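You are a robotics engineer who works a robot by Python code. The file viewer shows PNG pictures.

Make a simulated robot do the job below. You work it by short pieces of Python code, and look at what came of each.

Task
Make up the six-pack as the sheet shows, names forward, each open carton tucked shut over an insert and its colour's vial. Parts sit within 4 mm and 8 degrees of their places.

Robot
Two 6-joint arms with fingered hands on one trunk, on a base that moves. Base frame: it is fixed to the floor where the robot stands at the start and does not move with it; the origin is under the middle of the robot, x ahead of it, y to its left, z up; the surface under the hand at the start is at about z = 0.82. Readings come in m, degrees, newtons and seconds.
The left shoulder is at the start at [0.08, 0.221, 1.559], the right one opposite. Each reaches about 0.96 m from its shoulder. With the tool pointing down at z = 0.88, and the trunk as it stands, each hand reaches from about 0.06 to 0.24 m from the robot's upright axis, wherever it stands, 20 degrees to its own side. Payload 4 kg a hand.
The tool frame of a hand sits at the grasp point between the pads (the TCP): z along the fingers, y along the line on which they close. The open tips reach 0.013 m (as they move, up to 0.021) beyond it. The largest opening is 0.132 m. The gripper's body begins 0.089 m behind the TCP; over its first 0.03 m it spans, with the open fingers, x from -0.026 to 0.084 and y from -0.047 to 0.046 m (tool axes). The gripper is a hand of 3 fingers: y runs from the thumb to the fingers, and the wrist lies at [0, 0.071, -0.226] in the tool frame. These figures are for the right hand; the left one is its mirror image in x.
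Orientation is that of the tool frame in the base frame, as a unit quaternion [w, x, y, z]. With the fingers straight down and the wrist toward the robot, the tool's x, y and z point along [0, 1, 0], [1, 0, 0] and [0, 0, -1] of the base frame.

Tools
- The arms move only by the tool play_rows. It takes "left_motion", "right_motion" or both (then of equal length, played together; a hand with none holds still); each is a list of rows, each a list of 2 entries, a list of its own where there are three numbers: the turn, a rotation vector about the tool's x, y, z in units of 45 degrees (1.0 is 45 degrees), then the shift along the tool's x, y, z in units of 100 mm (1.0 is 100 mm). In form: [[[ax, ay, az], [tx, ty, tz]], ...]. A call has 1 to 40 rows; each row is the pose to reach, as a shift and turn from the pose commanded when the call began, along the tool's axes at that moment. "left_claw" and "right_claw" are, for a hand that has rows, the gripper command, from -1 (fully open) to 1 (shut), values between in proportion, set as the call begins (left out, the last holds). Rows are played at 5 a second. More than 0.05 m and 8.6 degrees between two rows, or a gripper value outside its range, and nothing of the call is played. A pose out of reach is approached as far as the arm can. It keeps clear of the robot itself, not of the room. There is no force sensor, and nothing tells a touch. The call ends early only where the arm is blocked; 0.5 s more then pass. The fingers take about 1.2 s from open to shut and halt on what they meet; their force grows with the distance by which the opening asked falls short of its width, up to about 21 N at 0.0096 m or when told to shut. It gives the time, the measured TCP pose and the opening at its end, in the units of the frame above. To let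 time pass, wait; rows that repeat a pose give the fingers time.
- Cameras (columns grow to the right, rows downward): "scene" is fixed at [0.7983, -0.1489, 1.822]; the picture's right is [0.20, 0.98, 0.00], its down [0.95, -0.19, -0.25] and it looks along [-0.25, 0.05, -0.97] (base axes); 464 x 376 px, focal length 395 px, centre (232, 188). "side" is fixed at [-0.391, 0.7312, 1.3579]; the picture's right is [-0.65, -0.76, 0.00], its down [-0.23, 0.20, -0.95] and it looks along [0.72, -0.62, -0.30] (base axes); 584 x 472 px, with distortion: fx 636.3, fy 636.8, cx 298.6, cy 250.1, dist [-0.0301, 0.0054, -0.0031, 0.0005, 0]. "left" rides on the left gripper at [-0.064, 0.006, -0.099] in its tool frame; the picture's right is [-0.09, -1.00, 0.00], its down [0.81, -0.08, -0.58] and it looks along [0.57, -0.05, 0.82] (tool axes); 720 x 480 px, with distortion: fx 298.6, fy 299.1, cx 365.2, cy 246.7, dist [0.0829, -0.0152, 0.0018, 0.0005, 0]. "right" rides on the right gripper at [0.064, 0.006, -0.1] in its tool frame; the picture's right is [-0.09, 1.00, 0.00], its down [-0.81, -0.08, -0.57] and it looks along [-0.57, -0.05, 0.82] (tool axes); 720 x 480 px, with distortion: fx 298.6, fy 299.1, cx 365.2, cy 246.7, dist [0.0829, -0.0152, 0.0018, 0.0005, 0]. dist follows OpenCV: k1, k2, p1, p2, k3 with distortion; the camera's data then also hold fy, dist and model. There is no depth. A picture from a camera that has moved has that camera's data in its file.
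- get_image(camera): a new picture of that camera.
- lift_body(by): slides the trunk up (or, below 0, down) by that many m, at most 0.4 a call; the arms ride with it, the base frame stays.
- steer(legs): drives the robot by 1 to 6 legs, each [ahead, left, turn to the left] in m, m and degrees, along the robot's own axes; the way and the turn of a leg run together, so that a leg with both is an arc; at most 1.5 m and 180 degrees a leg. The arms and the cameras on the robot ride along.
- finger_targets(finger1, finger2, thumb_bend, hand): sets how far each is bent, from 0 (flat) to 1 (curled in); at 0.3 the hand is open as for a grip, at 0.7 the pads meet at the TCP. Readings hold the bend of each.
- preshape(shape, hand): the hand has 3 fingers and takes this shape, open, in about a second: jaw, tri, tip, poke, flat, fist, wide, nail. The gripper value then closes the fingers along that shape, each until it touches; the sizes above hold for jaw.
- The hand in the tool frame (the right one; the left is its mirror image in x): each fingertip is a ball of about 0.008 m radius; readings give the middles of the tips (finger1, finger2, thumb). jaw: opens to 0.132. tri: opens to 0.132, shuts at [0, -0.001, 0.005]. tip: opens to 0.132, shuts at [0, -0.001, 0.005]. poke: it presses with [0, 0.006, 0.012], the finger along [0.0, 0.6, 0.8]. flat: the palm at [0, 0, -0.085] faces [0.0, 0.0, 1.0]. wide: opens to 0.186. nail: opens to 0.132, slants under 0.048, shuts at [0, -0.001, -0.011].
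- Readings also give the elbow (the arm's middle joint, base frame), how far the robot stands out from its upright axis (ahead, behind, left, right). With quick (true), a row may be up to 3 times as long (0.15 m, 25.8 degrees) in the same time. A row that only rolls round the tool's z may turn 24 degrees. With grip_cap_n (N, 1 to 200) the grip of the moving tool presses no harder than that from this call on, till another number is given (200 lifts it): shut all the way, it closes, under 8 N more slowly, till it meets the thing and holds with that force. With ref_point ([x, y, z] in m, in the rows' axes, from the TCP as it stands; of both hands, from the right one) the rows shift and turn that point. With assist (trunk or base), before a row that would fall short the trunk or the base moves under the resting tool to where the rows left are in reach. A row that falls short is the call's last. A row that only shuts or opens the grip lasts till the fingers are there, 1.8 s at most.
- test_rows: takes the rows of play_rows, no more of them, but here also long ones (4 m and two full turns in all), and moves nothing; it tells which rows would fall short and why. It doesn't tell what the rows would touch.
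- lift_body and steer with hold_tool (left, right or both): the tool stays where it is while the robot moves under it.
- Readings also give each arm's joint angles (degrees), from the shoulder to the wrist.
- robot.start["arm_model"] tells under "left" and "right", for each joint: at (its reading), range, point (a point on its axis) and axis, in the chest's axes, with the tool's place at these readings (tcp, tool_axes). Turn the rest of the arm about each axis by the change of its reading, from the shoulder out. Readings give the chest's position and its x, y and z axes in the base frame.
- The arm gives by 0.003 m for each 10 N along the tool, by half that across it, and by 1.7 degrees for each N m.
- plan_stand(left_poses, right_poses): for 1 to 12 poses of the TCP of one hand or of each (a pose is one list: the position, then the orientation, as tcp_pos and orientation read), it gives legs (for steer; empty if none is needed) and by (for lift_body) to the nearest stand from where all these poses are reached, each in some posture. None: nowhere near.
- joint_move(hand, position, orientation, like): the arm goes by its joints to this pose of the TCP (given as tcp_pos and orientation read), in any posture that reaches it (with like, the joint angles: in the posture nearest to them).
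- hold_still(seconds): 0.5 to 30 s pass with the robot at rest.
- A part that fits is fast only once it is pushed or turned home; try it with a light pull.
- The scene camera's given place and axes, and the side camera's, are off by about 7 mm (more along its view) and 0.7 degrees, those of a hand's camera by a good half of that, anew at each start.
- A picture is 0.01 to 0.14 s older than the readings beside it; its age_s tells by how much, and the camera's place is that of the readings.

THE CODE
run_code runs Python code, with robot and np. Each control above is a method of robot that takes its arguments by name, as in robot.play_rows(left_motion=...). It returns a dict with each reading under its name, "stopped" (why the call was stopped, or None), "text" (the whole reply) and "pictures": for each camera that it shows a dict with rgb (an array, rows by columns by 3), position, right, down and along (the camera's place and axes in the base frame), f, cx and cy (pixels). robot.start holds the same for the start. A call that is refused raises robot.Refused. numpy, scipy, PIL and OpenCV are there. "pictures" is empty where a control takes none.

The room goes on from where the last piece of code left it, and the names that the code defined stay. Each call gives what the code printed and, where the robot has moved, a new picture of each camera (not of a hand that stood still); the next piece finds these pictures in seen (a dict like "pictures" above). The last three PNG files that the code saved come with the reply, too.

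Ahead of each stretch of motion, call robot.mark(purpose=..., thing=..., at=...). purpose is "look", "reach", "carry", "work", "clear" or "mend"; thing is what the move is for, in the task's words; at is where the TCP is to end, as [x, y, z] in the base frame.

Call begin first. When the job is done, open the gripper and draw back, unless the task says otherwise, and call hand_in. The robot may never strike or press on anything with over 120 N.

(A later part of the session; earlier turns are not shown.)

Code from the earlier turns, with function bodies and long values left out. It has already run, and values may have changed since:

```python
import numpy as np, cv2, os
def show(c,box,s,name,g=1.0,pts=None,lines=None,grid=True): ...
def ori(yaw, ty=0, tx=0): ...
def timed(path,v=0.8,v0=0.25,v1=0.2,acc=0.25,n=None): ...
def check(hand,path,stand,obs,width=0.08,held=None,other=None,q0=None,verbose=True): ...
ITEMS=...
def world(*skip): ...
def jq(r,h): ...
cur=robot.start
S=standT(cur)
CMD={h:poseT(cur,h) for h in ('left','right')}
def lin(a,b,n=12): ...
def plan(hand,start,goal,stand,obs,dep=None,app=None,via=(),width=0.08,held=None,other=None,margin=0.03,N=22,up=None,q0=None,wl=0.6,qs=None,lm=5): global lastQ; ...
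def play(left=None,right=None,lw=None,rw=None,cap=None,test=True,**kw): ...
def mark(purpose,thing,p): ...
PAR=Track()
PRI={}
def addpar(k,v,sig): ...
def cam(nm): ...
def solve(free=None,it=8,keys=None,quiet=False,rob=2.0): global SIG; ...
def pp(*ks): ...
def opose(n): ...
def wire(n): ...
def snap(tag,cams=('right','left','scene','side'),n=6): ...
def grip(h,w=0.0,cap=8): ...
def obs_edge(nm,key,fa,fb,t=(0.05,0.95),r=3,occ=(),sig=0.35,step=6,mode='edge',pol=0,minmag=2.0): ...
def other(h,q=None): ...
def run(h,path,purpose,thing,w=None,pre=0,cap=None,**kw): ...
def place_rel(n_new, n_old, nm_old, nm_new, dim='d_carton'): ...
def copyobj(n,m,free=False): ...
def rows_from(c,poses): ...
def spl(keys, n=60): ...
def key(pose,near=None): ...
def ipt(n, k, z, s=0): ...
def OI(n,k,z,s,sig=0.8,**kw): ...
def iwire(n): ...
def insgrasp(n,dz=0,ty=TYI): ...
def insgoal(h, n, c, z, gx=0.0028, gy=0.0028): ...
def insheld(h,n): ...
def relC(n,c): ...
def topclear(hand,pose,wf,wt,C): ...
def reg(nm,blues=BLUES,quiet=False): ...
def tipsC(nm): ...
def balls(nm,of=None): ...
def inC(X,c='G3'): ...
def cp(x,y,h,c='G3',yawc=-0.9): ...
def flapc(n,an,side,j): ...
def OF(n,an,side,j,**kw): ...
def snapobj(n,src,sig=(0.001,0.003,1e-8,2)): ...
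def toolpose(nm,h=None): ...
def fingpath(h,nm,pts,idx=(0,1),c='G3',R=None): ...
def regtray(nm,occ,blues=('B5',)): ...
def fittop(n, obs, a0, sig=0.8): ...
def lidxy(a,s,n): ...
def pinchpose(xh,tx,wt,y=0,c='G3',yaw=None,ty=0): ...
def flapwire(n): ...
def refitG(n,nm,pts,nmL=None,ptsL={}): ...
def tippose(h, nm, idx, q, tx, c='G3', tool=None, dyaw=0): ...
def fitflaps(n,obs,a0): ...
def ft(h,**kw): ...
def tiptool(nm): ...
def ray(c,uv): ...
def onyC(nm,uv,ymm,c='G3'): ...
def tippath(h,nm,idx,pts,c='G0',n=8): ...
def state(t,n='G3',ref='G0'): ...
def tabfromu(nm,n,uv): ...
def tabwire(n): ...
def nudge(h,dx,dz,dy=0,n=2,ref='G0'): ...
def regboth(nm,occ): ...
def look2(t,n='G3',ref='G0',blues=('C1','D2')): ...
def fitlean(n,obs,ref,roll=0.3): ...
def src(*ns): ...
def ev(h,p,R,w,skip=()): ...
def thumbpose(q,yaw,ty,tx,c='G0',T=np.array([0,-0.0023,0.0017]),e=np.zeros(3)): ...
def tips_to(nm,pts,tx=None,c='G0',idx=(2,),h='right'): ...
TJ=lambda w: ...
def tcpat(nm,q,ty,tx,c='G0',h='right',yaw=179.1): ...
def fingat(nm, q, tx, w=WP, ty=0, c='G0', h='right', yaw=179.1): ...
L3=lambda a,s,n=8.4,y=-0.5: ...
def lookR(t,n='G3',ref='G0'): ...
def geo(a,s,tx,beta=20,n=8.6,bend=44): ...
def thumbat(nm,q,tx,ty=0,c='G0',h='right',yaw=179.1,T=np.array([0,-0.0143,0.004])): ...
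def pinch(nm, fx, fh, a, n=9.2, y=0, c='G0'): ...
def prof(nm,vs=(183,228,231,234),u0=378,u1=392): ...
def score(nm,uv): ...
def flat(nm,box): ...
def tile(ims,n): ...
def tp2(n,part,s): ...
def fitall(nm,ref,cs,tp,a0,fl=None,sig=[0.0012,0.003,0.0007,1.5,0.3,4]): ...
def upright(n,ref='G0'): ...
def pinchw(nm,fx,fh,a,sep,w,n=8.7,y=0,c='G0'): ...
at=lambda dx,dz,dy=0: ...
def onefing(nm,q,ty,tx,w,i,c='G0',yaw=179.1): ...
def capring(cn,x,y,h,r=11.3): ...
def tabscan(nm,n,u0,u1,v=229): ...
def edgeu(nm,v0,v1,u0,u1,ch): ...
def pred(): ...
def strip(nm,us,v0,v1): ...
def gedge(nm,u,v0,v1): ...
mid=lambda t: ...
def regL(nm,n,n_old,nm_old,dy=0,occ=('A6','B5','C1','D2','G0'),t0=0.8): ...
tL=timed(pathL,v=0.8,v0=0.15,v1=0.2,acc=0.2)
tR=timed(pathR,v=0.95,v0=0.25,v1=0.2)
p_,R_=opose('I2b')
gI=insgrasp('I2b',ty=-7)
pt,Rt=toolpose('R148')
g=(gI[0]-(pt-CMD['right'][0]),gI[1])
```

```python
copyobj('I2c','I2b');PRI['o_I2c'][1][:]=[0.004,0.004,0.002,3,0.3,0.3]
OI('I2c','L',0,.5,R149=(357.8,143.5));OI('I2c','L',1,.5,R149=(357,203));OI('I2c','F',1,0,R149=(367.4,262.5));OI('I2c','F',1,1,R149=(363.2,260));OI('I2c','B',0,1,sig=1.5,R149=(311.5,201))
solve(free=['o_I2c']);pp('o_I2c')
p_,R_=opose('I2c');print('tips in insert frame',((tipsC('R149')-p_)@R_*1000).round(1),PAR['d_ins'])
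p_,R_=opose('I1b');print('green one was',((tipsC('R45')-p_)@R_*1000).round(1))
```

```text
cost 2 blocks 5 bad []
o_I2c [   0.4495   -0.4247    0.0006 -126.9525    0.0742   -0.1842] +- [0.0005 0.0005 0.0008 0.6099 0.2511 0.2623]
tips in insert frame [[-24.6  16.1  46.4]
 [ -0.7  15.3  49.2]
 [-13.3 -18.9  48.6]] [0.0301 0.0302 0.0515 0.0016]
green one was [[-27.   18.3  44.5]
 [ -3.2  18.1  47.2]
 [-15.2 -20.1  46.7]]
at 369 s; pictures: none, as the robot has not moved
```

```python
p_,R_=opose('I2c')
g=(CMD['right'][0]+R_@[-0.0021,0.0008,-0.002],CMD['right'][1])
play(right=[g])
grip('right',0,4)
snap(150,('right','left'))
print(cur['right_fingertips'])
show(cam('R150'),(270,120,450,300),6,'a.png',0.7,lines=iwire('I2c')+balls('R150'))
```

```text
t 369.4 stopped None stand [  0.0668  -0.2351 -23.8      1.5592]
  left [ 0.3896 -0.1346  0.9344] err mm [-0.4  0.4 -0.6] deg [ 0.68 -0.04 -0.06] w 0.0841 q [  -8.7  -42.4  122.4  -25.4  -46.5 -135.3]
  right [ 0.4572 -0.4113  0.8727] err mm [-0.4 -0.2 -0.4] deg [-0.06  0.1   0.23] w 0.0178 q [ -28.6   19.5   56.1   22.5 -109.4   45.7]
t 370.7 stopped None stand [  0.0668  -0.2351 -23.8      1.5592]
  left [ 0.3895 -0.1347  0.9344] err mm [-0.5  0.3 -0.6] deg [ 0.68 -0.04 -0.06] w 0.0841 q [  -8.7  -42.4  122.4  -25.4  -46.5 -135.3]
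  right [ 0.4571 -0.4112  0.8727] err mm [-0.5 -0.1 -0.4] deg [-0.06  0.1   0.23] w 0.0002 q [ -28.6   19.5   56.1   22.5 -109.5   45.8]
[[0.0118, 0.0088, 0.0056], [-0.0118, 0.0073, 0.0044], [-0.0001, -0.0081, 0.0044]]
at 371 s; pictures: scene, right, side, a.png
```

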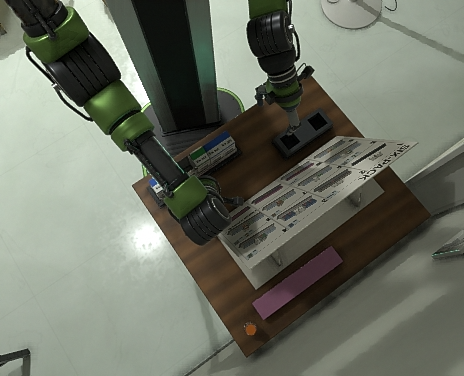

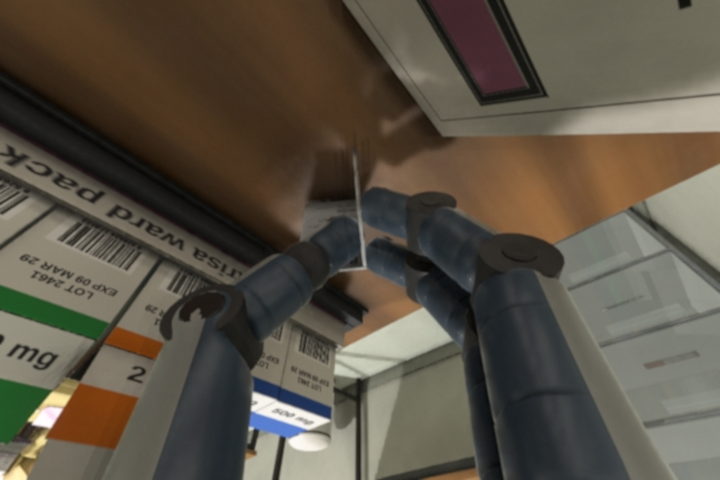

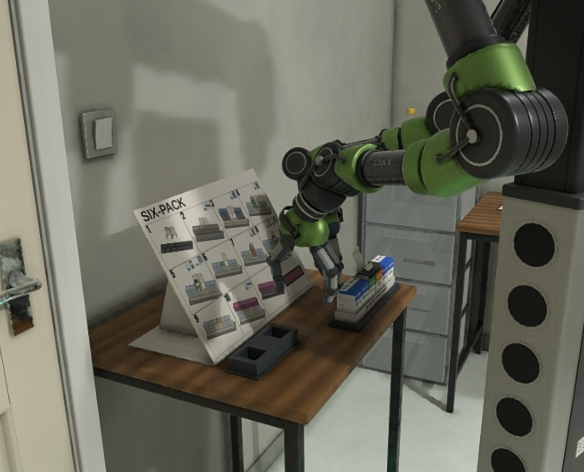

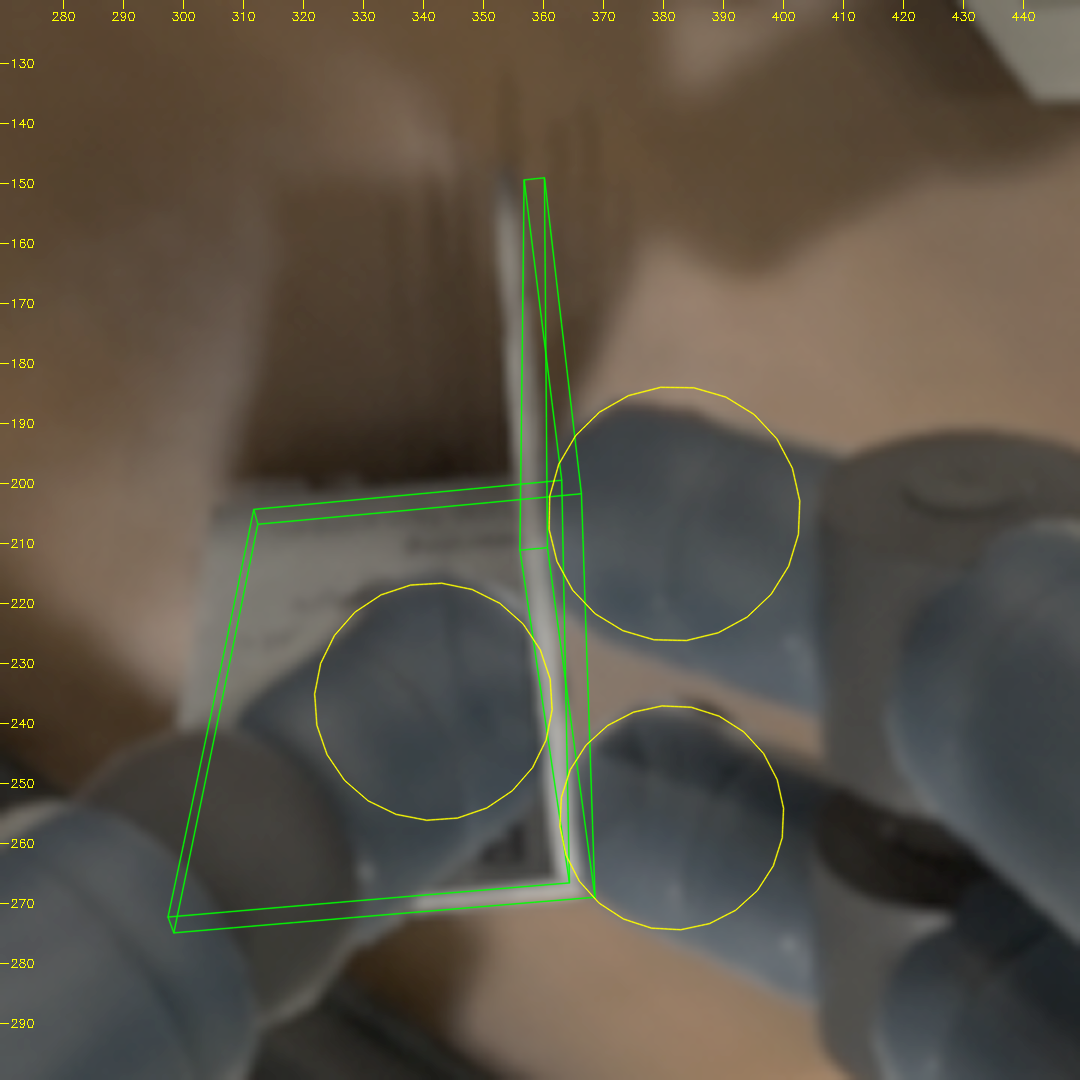

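```python
copyobj('I150','I2c',True);PRI['o_I150'][1][:]=[0.002,0.004,0.0007,2,5,5]
OI('I150','L',0,.5,R150=(353.2,149.5));OI('I150','L',1,.5,R150=(358.2,211));OI('I150','F',1,0,R150=(366.4,269.2));OI('I150','B',0,1,R150=(305,204.8));OI('I150','F',1,1,R150=(362.2,267))
obs_edge('R150',('I150','Btip'),lambda:ipt('I150','B',0,1),lambda:ipt('I150','B',1,1),r=8,t=(0.05,0.45),step=4)
solve(free=['o_I150']);pp('o_I150')
reg('L150');
show(cam('L150'),(280,360,360,460),10,'b.png',0.7,lines=wire('G0')[1:2]+wire('D2')[1:2])
for k in ('I2L','I2B'): ITEMS.pop(k,None)
goal=insgoal('right','I150','O4',0.008);k0=key(CMD['right'],0);k1=key(goal,80);print(np.round(k0,4),np.round(k1,4))
hb=insheld('right','I150')
side=(goal[0]+[0.0,-0.04,0.011],goal[1]);over=(goal[0]+[0,-0.004,0.010],goal[1])
pathR=plan('right',CMD['right'],side,S,world(),dep=[0,0,0.008],via=[(np.array([0.46,-0.47,0.93]),ori(35,-10,-18))],width=0.002,held=hb,margin=0.02,qs=jq(cur,'right'),lm=2)
for p,R in pathR: print(np.round(key((p,R)),3))
check('right',pathR,S,world(),0.002,held=hb,other=other('right'));
```

```text
cost 1 blocks 6 bad []
o_I150 [   0.4469   -0.4222    0.0009 -128.7709   -2.7962   -0.0097] +- [0.0004 0.0003 0.0006 0.4476 0.2905 0.4448]
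L150 4 fixes, rest mm 0.5 [-0.31 -0.05  0.16 -0.03  0.    0.01]
[  0.4576  -0.4111   0.8731 -37.7973  -7.       0.    ] [ 0.3512 -0.3707  0.9554 89.8016 -7.0294 -2.8171]
[  0.458  -0.411   0.873 -37.797  -7.      0.   ]
[  0.453  -0.415   0.877 -37.797  -7.      0.   ]
[  0.453  -0.414   0.881 -37.797  -7.     -0.   ]
[  0.456  -0.417   0.887 -35.464  -6.333  -1.395]
[  0.461  -0.422   0.891 -31.777  -5.433  -3.55 ]
[  0.465  -0.427   0.892 -27.199  -4.626  -5.963]
[  0.467  -0.434   0.894 -21.961  -4.123  -8.219]
[  0.468  -0.439   0.894 -16.255  -3.976 -10.186]
[  0.466  -0.443   0.895 -10.266  -4.176 -11.804]
[  0.462  -0.445   0.897  -4.113  -4.642 -13.022]
[  0.457  -0.446   0.899   2.131  -5.285 -13.872]
[  0.452  -0.447   0.903   8.425  -6.031 -14.379]
[  0.445  -0.448   0.907  14.744  -6.819 -14.552]
[  0.439  -0.448   0.913  21.076  -7.593 -14.4  ]
[  0.432  -0.448   0.92   27.411  -8.3   -13.937]
[  0.425  -0.448   0.927  33.74   -8.891 -13.187]
[  0.418  -0.448   0.936  40.055  -9.329 -12.189]
[  0.41   -0.447   0.944  46.354  -9.599 -11.021]
[ 0.402 -0.445  0.953 52.636 -9.7   -9.758]
[ 0.394 -0.443  0.96  58.889 -9.633 -8.454]
[ 0.386 -0.44   0.966 65.08  -9.401 -7.152]
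[ 0.377 -0.436  0.97  71.151 -9.007 -5.887]
[ 0.368 -0.431  0.971 76.979 -8.488 -4.729]
[ 0.36  -0.425  0.971 82.346 -7.904 -3.759]
[ 0.354 -0.418  0.969 86.858 -7.361 -3.095]
[ 0.351 -0.411  0.966 89.802 -7.029 -2.817]
right len 15.5 qmin [ -47.  -13.   58.  -38. -114.  -72.] qmax [ -28.   18.  111.   23. -105.   46.] near {'sheet': (0.022, 10, 28), 'table': (0.002, 0, 28), 'A6': (0.019, 59, 40), 'B5': (0.019, 59, 38), 'O4_body': (0.019, 59, 28), 'O4_flaps': (0.008, 59, 28), 'O4_lid': (0.012, 59, 25)}
at 371 s; pictures: b.png
```

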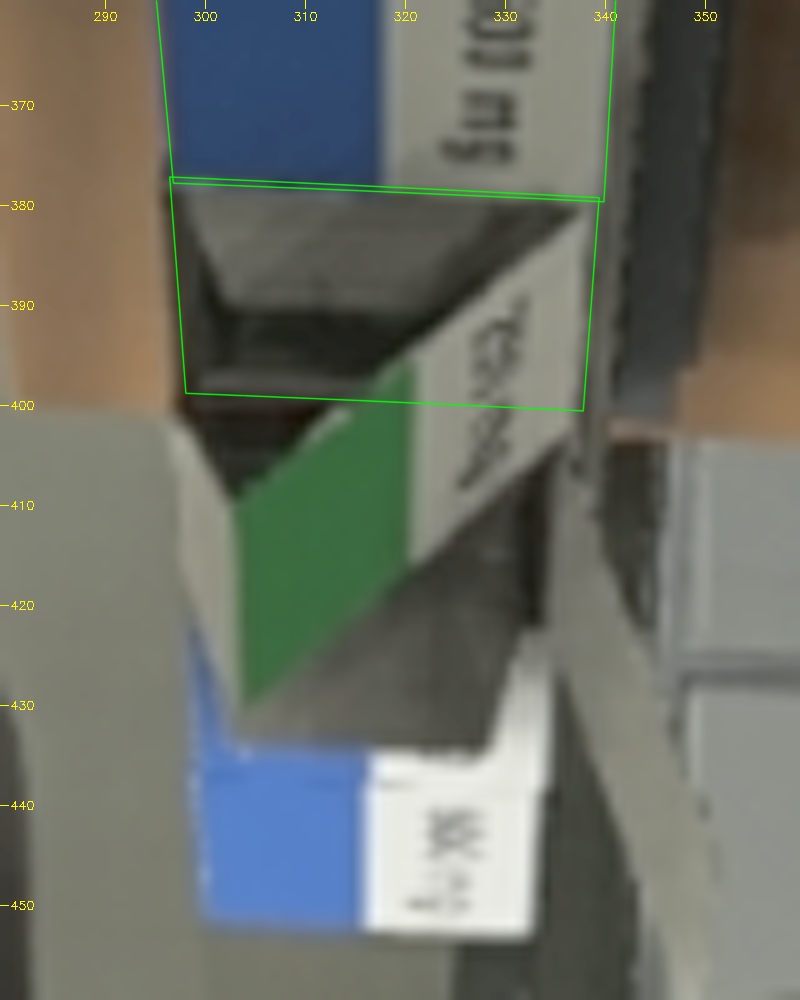

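```python
n=fitall('L150','G0',{(-1,1,1):(296.2,377.5),(1,1,1):(338.5,379.8)},{('c',1):(303,409.8),('c',-1):(303.7,430.7),('t',1):(297,400.5)},[45,99],sig=[0.0007,0.0007,0.0003,0.5,0.3,1])
ks=[key(pathR[i],0) for i in (4,7,10,13,16,19,22,24)]
for k in ks[:4]: k[2]+=0.002
path=spl([k0,[k0[0],k0[1]-0.001,k0[2]+0.009]+k0[3:]]+ks+[list(goal[0]+[0,-0.022,0.0125])+k1[3:],list(goal[0]+[0,-0.005,0.010])+k1[3:],k1],n=160)
check('right',path,S,world(),0.002,held=hb,other=other('right'))
tp=timed(path,v=0.75,v0=0.12,v1=0.08,acc=0.2);print(len(tp))
print(robot.test_rows(right_motion=rows_from(CMD['right'],tp))['text'])
for p,R in tp[-10:]: print(np.round(key((p,R)),3))
```

```text
cost 1 blocks 5 bad []
L150 angles [44.1 98.3 30.  30. ] [ 0.9  3.5 30.  30. ] lean -0.3 rim [-0.5 -0.3  0.1] tip [-14.6  -0.   17. ] balls [[-16.2, 221.6, 30.3], [-16.5, 197.6, 31.4], [85.3, 209.9, 30.9]]
right len 16.2 qmin [ -54.  -13.   58.  -38. -114.  -71.] qmax [ -28.   18.  111.   23. -106.   46.] near {'sheet': (0.023, 10, 28), 'table': (0.002, 0, 28), 'A6': (0.022, 55, 40), 'B5': (0.009, 59, 40), 'G3_body': (0.009, 59, 25), 'G3_lid': (0.005, 59, 29), 'O4_body': (0.007, 59, 28), 'O4_flaps': (-0.003, 59, 28), 'O4_lid': (0.006, 59, 40)}
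26
every row is in reach
right fingertips at the last pose, as now bent (base frame): [[0.459, -0.194, 0.948], [0.481, -0.186, 0.951], [0.477, -0.204, 0.95]]
[ 0.399 -0.444  0.957 55.383 -9.621 -9.186]
[ 0.39  -0.442  0.963 61.786 -9.587 -7.856]
[ 0.381 -0.438  0.968 68.173 -9.232 -6.494]
[ 0.371 -0.433  0.971 74.54  -8.698 -5.188]
[ 0.362 -0.428  0.971 80.65  -8.113 -4.076]
[ 0.355 -0.421  0.97  85.788 -7.489 -3.235]
[ 0.352 -0.402  0.968 89.376 -7.077 -2.854]
[ 0.351 -0.383  0.967 89.802 -7.029 -2.817]
[ 0.351 -0.373  0.962 89.802 -7.029 -2.817]
[ 0.351 -0.371  0.955 89.802 -7.029 -2.817]
at 371 s; pictures: scene, side
```

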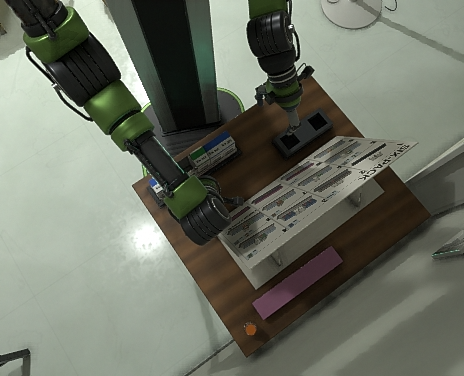

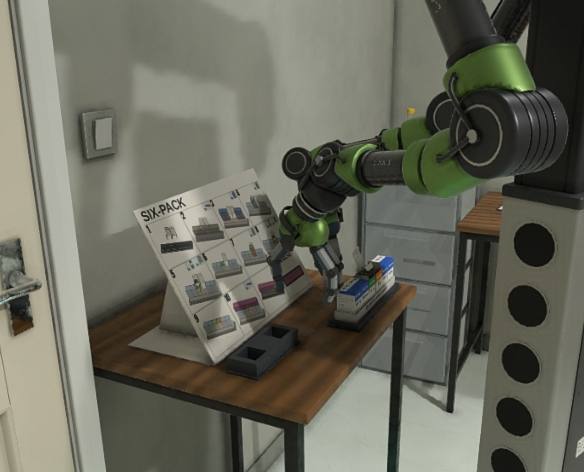

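```python
goal=insgoal('right','I150','O4',0.008,0.0035,0.004);k1=key(goal,80)
path=spl([k0,[k0[0],k0[1]-0.001,k0[2]+0.009]+k0[3:]]+ks+[list(goal[0]+[0,-0.022,0.0125])+k1[3:],list(goal[0]+[0,-0.005,0.010])+k1[3:],k1],n=160)
run('right',path,'carry','insert',v=0.75,v0=0.12,v1=0.08,acc=0.2)
snap(151,('right','left','side'))
reg('R151')
place_rel('I151','I150','R150','R151','d_ins');relC('I151','O4')
show(cam('R151'),(250,60,450,300),5,'a.png',0.7,lines=iwire('I151')+wire('O4')[1:2])
```

```text
t 377.0 stopped None stand [  0.0668  -0.2351 -23.8      1.561 ]
  left [ 0.3875 -0.1346  0.9344] err mm [-2.5  0.4 -0.6] deg [ 0.64 -0.2  -0.05] w 0.0841 q [  -8.7  -42.4  122.4  -25.4  -46.5 -135.3]
  right [ 0.3508 -0.3759  0.9557] err mm [ 0.3 -3.9  0.3] deg [-0.12 -0.22  0.06] w 0.0002 q [ -53.6  -10.2  106.4  -37.1 -107.2  -65.7]
R151 6 fixes, rest mm 0.1 [-0.38  0.96 -0.03  0.04 -0.01  0.16]
0 {'F': [15.8, 10.9, 9.0], 'L': [-14.3, 10.9, 8.8], 'B': [15.8, -19.3, 9.1]}
1 {'F': [15.5, 11.1, 60.5], 'L': [-14.5, 11.1, 60.3], 'B': [15.5, -19.1, 60.6]}
at 377 s; pictures: scene, right, side, a.png
```

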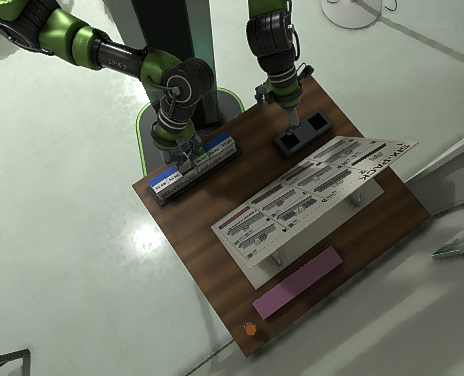

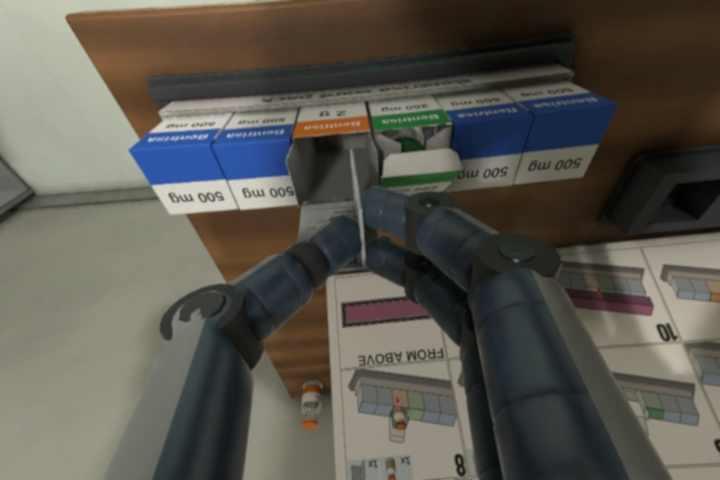

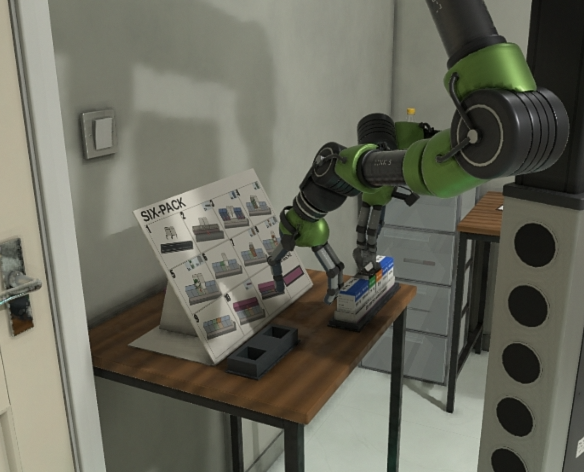

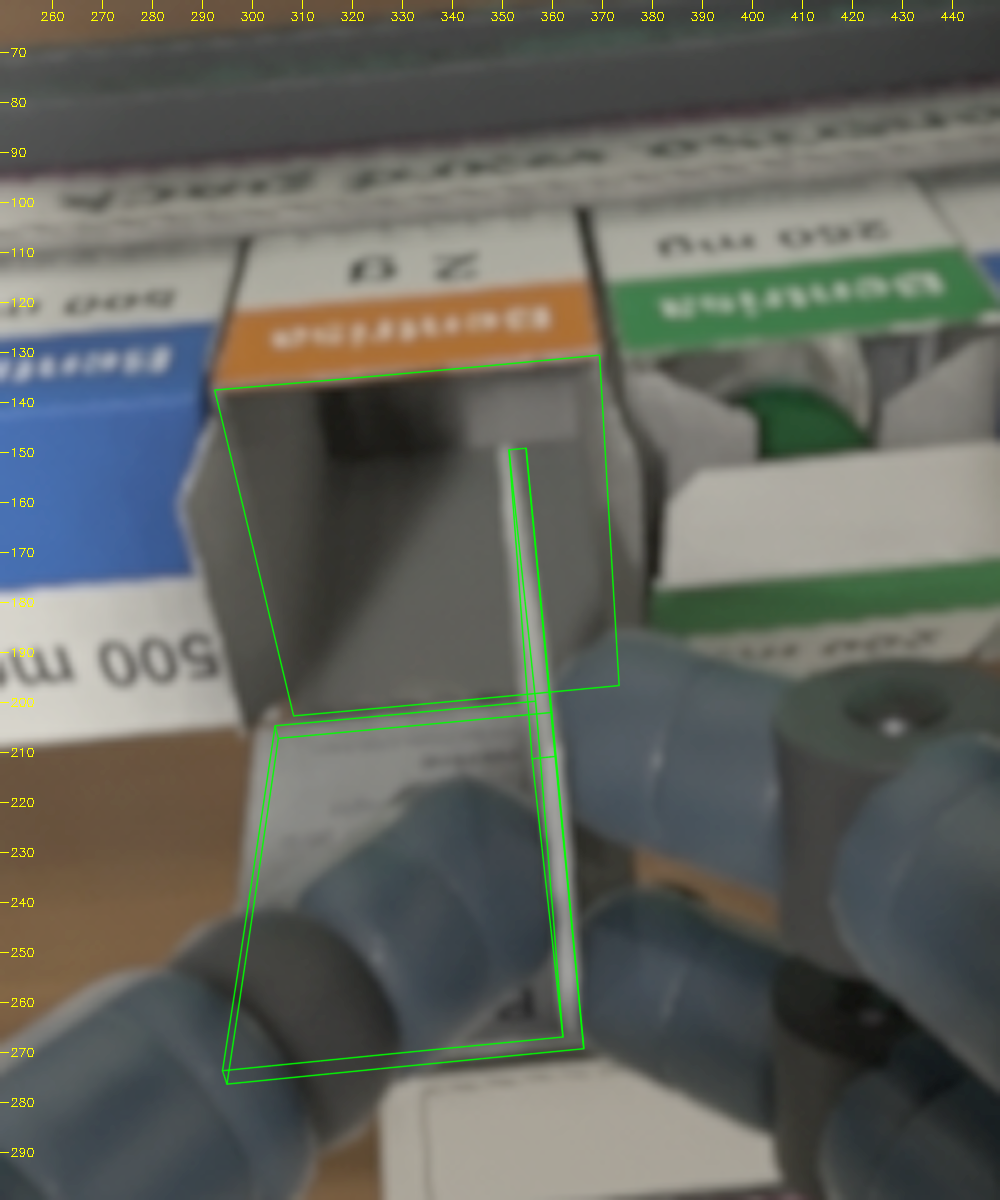

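```python
PRI['o_I151'][1][:]=[0.001,0.002,0.0005,2,3,1]
OI('I151','L',0,.5,R151=(351,149.3));OI('I151','L',1,.5,R151=(358.0,211));OI('I151','F',1,0,R151=(366.2,269.2));OI('I151','B',0,1,R151=(302,204.8));OI('I151','F',1,1,R151=(362.0,267))
solve(free=['o_I151']);relC('I151','O4')
g=insgoal('right','I151','O4',0.003,0.003,0.003)
print(np.round(key(g,90),4))
gm=(np.r_[g[0][:2],g[0][2]+0.004],g[1])
play(right=[gm,g])
snap(152,('right',));reg('R152')
place_rel('I152','I151','R151','R152','d_ins');relC('I152','O4')
show(cam('R152'),(270,100,420,290),6,'a.png',0.7,lines=iwire('I152')+wire('O4')[1:2])
```

```text
cost 0 blocks 5 bad []
0 {'F': [15.6, 9.8, 9.0], 'L': [-14.5, 9.9, 8.9], 'B': [15.5, -20.4, 9.7]}
1 {'F': [15.5, 11.0, 60.5], 'L': [-14.6, 11.1, 60.4], 'B': [15.4, -19.2, 61.2]}
[ 0.3504 -0.3676  0.9495 89.8261 -6.9    -4.1169]
t 377.7 stopped None stand [  0.0668  -0.2351 -23.8      1.561 ]
  left [ 0.3875 -0.1346  0.9344] err mm [-2.5  0.4 -0.6] deg [ 0.64 -0.2  -0.05] w 0.0841 q [  -8.7  -42.4  122.4  -25.4  -46.5 -135.3]
  right [ 0.35   -0.37    0.9488] err mm [-0.4 -2.4 -0.7] deg [ 0.06 -0.07 -0.14] w 0.0002 q [ -53.5  -10.2  105.6  -35.5 -106.2  -64.9]
R152 6 fixes, rest mm 0.1 [-0.52  0.58  0.56  0.03  0.01  0.14]
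0 {'F': [14.8, 16.0, 3.0], 'L': [-15.2, 16.1, 3.1], 'B': [14.7, -14.2, 3.0]}
1 {'F': [15.0, 16.0, 54.5], 'L': [-15.1, 16.1, 54.6], 'B': [14.9, -14.2, 54.5]}
at 378 s; pictures: scene, right, side, a.png
```

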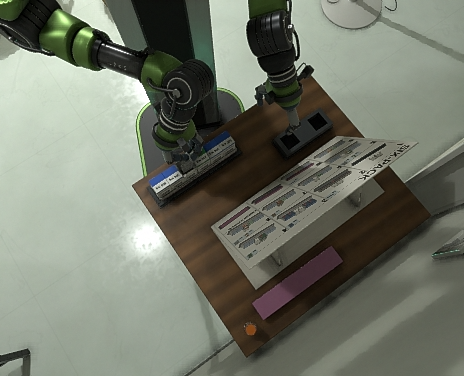

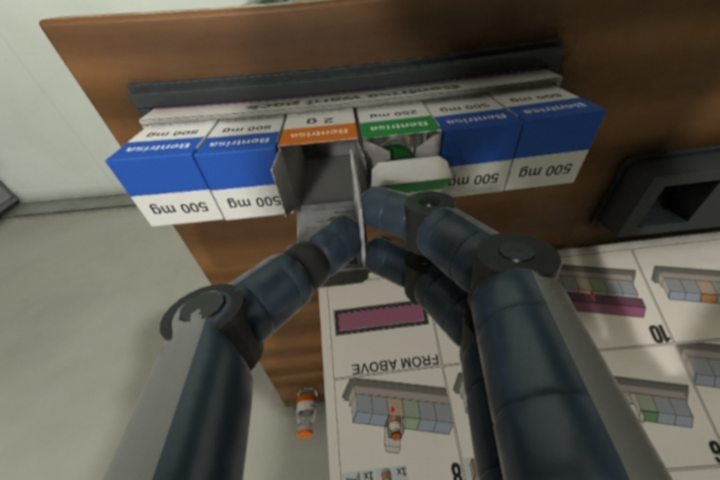

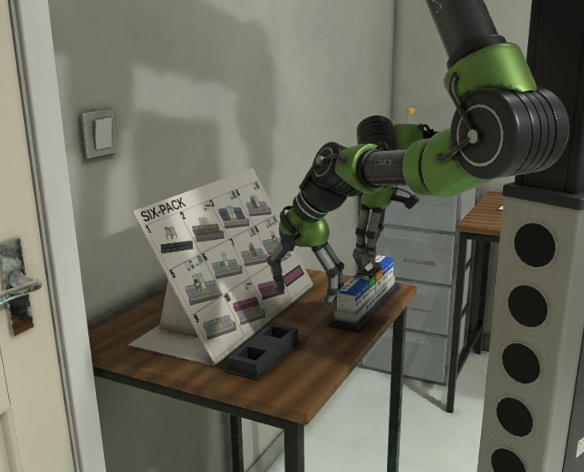

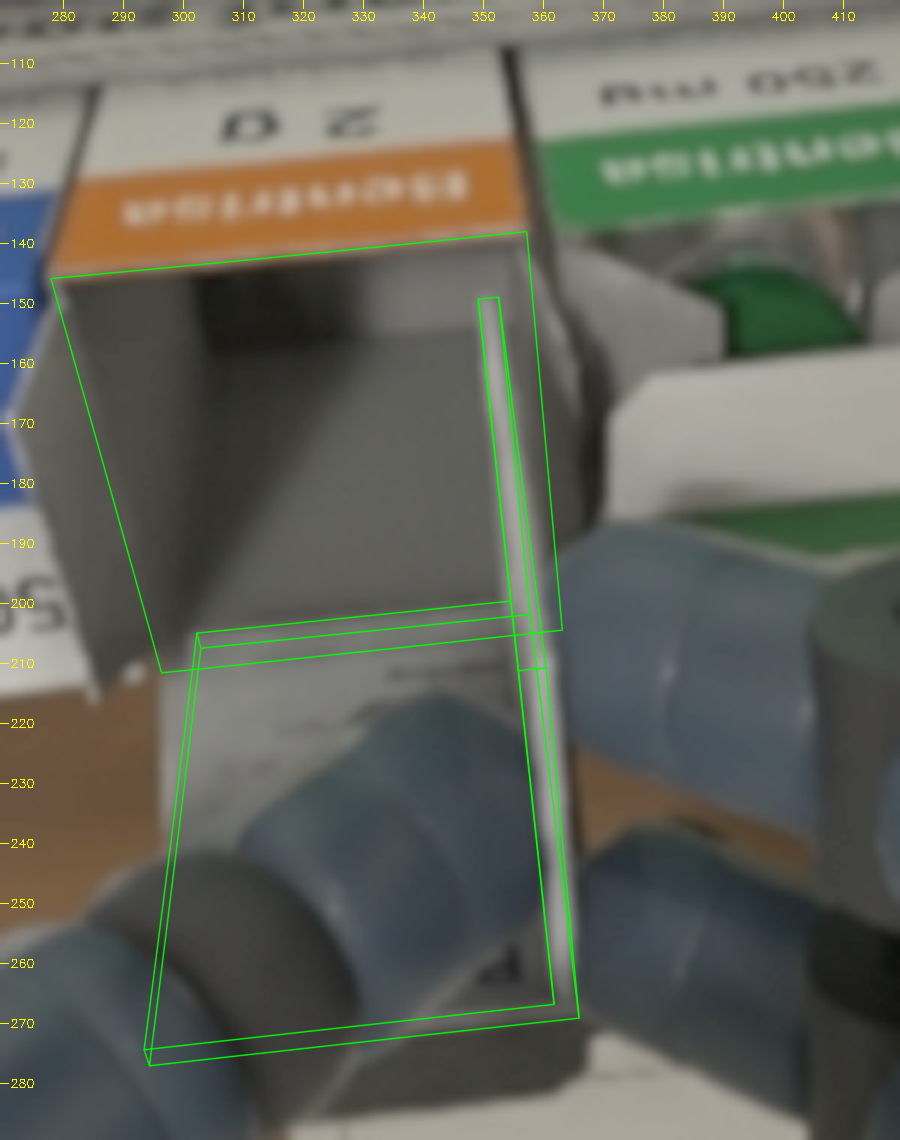

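```python
PAR['a_fL150'][:2]=[45,99]
def lidcloud(n,a=None,b=None):
    if a is not None: PAR['a_'+n][:2]=[a,b]
    C=[]
    for y in np.linspace(-1,1,20):
        h0=opose(n)[0]+opose(n)[1]@[0.01895,y*0.0188,0.0668];c=tp2(n,'c',y);k=tp2(n,'k',y);t=tp2(n,'t',y)
        C+=[h0+(c-h0)*s for s in np.linspace(0,1,38)]+[c+(k-c)*s for s in np.linspace(0,1,8)]+[t]
    return np.array(C)
copyobj('G5','G0');addpar('a_G5',[45,99,30,30],30)
pt,Rt=toolpose('R152');e=pt-CMD['right'][0]
for z in (-0.008,-0.010,-0.012,-0.014):
    g=insgoal('right','I152','O4',z,0.0026,0.0024)
    print(z,[topclear('right',(g[0]+e,g[1]),w,w,{'green':lidcloud('G5'),'olid':lidcloud('O4')}) for w in (0.0085,0.0145)])
```

```text
-0.008 [{'green': 2.5, 'olid': 15.3}, {'green': 3.0, 'olid': 17.7}]
-0.01 [{'green': 0.7, 'olid': 14.5}, {'green': 1.2, 'olid': 17.0}]
-0.012 [{'green': -1.0, 'olid': 13.7}, {'green': -0.6, 'olid': 16.2}]
-0.014 [{'green': -2.5, 'olid': 12.8}, {'green': -2.1, 'olid': 15.4}]
at 378 s; pictures: none, as the robot has not moved
```

```python
g1=insgoal('right','I152','O4',-0.003,0.003,0.003);g2=insgoal('right','I152','O4',-0.0108,0.0024,0.0024)
mark('carry','insert',g2[0])
play(right=lin(CMD['right'],g1,4)[1:]+lin(g1,g2,3)[1:])
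snap(153,('right','left'));reg('R153')
place_rel('I153','I152','R152','R153','d_ins');relC('I153','O4')
show(cam('R153'),(260,110,450,300),5,'a.png',0.7,lines=iwire('I153')+wire('O4')[1:2]+tabwire('G5'))
show(cam('L153'),(270,360,370,470),9,'b.png',0.7,lines=tabwire('G5'))
```

```text
t 379.2 stopped None stand [  0.0668  -0.2351 -23.8      1.561 ]
  left [ 0.3875 -0.1346  0.9344] err mm [-2.5  0.4 -0.6] deg [ 0.64 -0.2  -0.05] w 0.0841 q [  -8.7  -42.4  122.4  -25.4  -46.5 -135.3]
  right [ 0.3527 -0.3696  0.9346] err mm [ 1.4 -1.8 -1. ] deg [0.1  0.07 0.24] w 0.0002 q [ -53.4   -9.8  102.9  -35.3 -104.   -64.1]
R153 6 fixes, rest mm 0.1 [ 0.47  1.02 -0.13  0.03 -0.05  0.2 ]
0 {'F': [17.0, 16.6, -11.4], 'L': [-13.0, 16.4, -11.3], 'B': [17.2, -13.6, -11.4]}
1 {'F': [17.3, 16.6, 40.1], 'L': [-12.8, 16.4, 40.2], 'B': [17.5, -13.6, 40.0]}
at 379 s; pictures: scene, right, side, a.png, b.png
```

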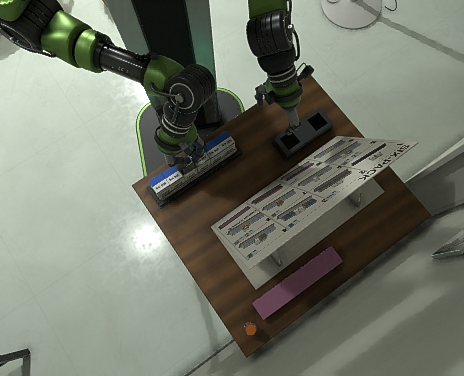

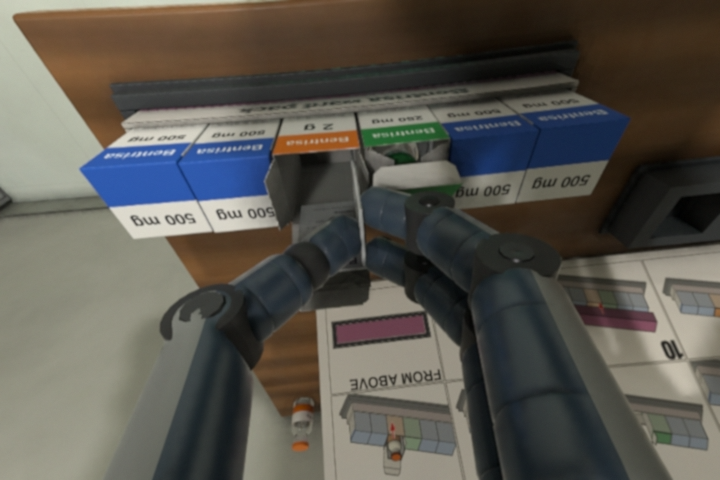

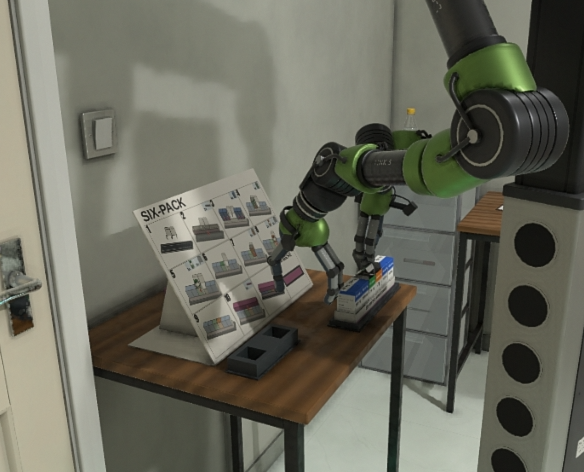

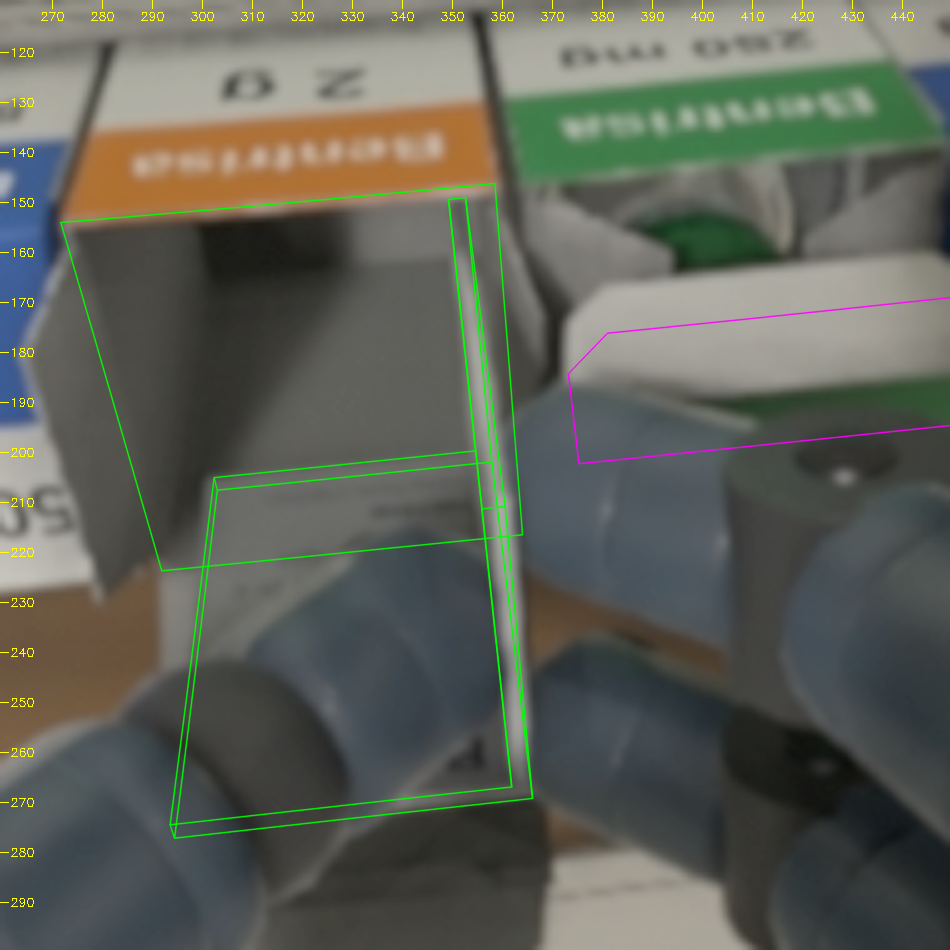

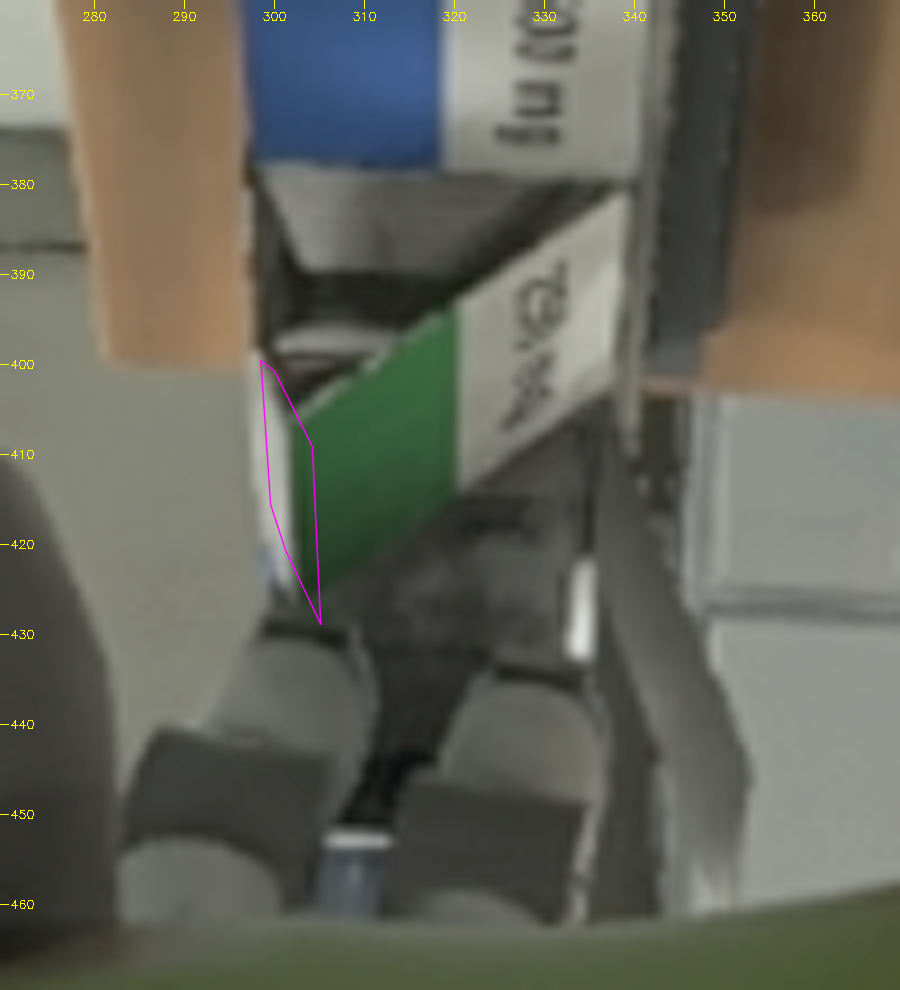

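```python
g2=(CMD['right'][0]+[-0.0007,-0.0003,-0.0128],CMD['right'][1])
play(right=lin(CMD['right'],g2,5)[1:])
snap(154,('right','left'));reg('R154')
place_rel('I154','I152','R152','R154','d_ins');relC('I154','O4')
show(cam('R154'),(240,110,470,320),4.6,'a.png',0.7,lines=iwire('I154')+wire('O4')[1:2]+wire('G0')[1:2])
show(cam('L154'),(270,360,370,470),9,'b.png',0.7)
```

```text
t 380.5 stopped None stand [  0.0668  -0.2351 -23.8      1.561 ]
  left [ 0.3875 -0.1346  0.9344] err mm [-2.5  0.4 -0.6] deg [ 0.64 -0.2  -0.05] w 0.0841 q [  -8.7  -42.4  122.4  -25.4  -46.5 -135.3]
  right [ 0.3525 -0.3688  0.9219] err mm [ 1.9 -0.8 -0.9] deg [-0.    0.09  0.13] w 0.0002 q [ -53.4   -9.7  100.6  -35.  -102.2  -62.8]
R154 7 fixes, rest mm 0.1 [-1.1   1.08 -0.18  0.04  0.04  0.18]
0 {'F': [17.2, 16.7, -24.4], 'L': [-12.9, 16.6, -24.3], 'B': [17.3, -13.5, -24.5]}
1 {'F': [17.4, 16.7, 27.0], 'L': [-12.7, 16.6, 27.2], 'B': [17.5, -13.5, 27.0]}
at 380 s; pictures: scene, right, side, a.png, b.png
```

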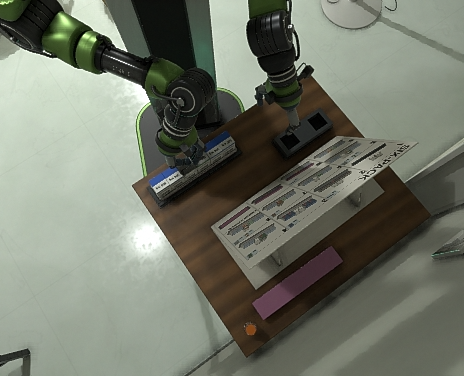

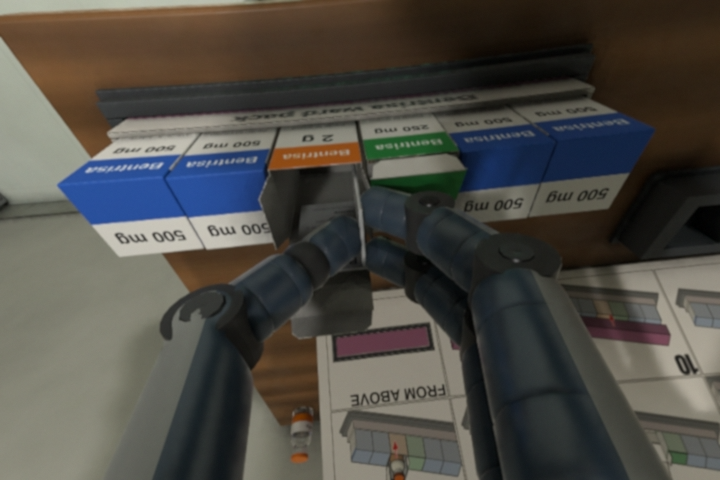

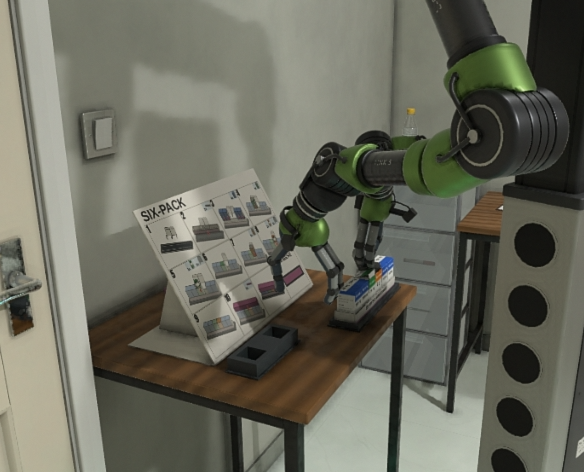

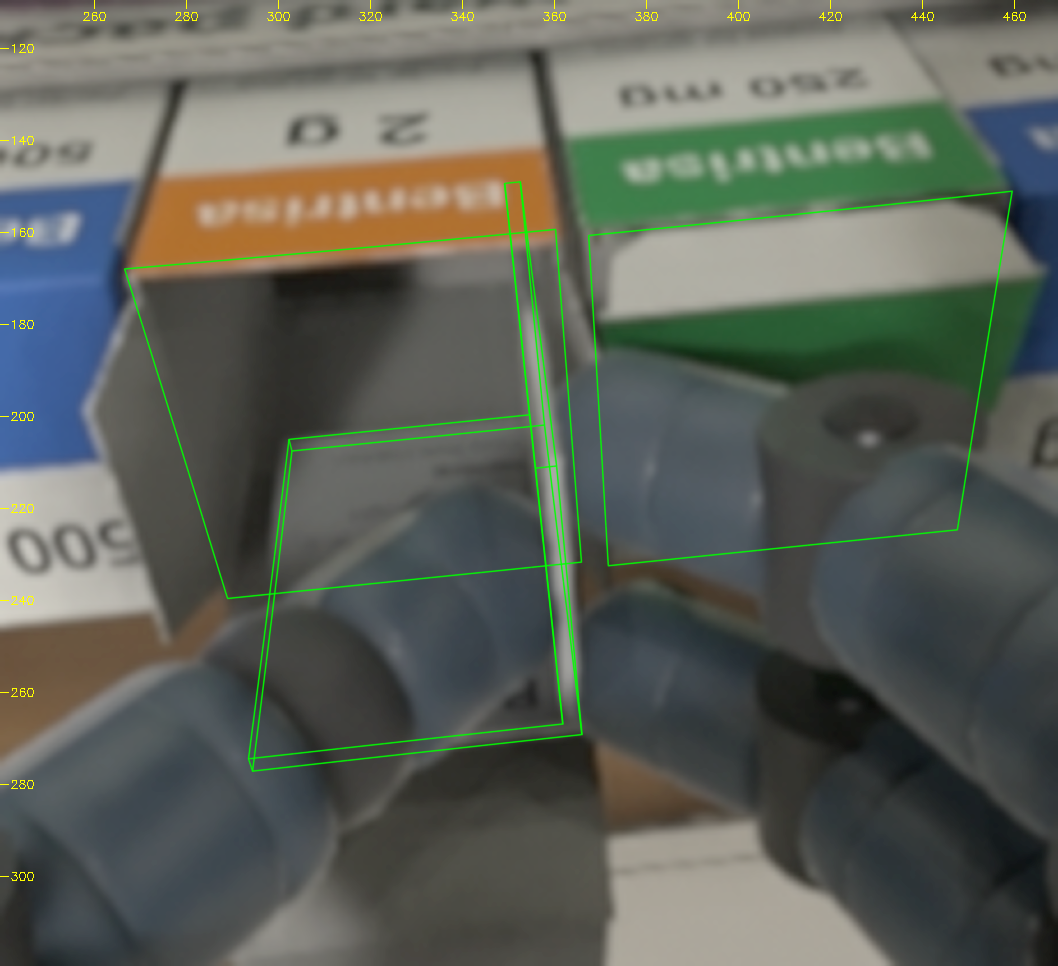

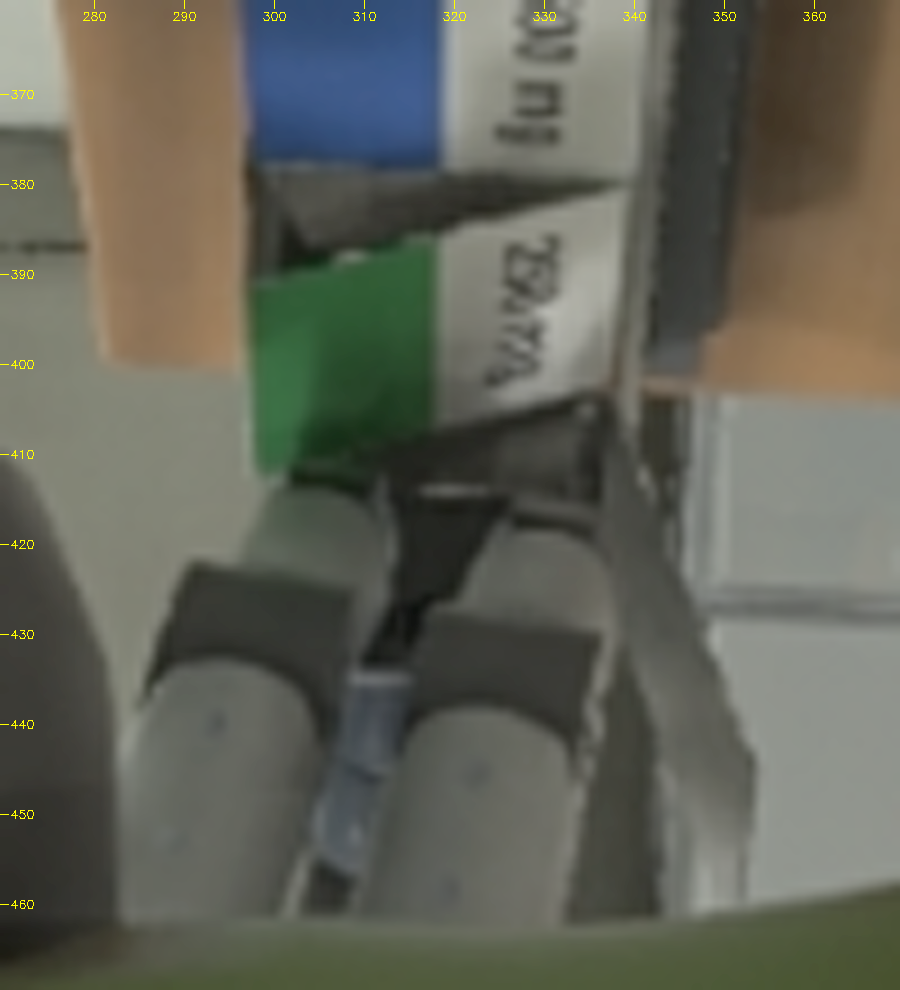

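```python
mark('clear','insert',CMD['right'][0]+[0,0,0.04])
grip('right',0.012,4)
snap(155,('right','left','scene'));reg('R155')
show(cam('R155'),(240,110,470,320),4.6,'a.png',0.6,lines=wire('O4')[1:2]+wire('G0')[1:2])
show(cam('R155'),(260,380,350,480),9,'b.png',0.7)
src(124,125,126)
```

```text
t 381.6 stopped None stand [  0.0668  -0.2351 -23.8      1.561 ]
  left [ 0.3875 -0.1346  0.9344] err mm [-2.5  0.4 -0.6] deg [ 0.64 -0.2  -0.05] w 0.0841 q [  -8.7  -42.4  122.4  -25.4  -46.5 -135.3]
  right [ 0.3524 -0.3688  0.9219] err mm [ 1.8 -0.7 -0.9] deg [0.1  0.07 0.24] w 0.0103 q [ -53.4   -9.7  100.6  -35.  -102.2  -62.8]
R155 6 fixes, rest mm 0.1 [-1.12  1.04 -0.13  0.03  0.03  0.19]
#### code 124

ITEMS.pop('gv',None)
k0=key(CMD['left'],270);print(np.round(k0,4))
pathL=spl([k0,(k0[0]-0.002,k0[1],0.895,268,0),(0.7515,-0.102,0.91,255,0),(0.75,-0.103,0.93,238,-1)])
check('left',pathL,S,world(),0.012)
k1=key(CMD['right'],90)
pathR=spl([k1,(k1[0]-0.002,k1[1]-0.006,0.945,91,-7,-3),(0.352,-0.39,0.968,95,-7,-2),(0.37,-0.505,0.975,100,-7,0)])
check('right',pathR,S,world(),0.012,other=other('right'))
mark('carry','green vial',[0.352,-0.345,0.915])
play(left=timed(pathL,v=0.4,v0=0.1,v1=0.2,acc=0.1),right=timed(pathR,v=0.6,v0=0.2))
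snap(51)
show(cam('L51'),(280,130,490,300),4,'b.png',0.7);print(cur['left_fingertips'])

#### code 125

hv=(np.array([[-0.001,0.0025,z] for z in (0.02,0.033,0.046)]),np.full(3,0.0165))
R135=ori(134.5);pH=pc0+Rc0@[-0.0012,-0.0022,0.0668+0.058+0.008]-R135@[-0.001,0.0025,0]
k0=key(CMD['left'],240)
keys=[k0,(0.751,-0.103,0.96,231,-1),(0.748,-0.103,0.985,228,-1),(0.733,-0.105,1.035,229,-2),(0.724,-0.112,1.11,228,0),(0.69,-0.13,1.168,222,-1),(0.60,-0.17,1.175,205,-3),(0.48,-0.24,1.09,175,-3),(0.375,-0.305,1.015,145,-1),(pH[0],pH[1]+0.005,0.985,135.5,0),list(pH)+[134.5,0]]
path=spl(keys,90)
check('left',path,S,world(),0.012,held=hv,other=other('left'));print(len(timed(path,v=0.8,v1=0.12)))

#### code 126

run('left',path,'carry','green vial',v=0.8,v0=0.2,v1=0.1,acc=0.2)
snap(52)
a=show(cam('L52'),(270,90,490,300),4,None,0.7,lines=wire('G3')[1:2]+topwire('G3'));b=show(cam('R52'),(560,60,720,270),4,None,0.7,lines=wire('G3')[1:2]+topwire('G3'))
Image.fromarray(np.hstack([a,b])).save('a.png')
at 382 s; pictures: scene, right, side, a.png, b.png
```

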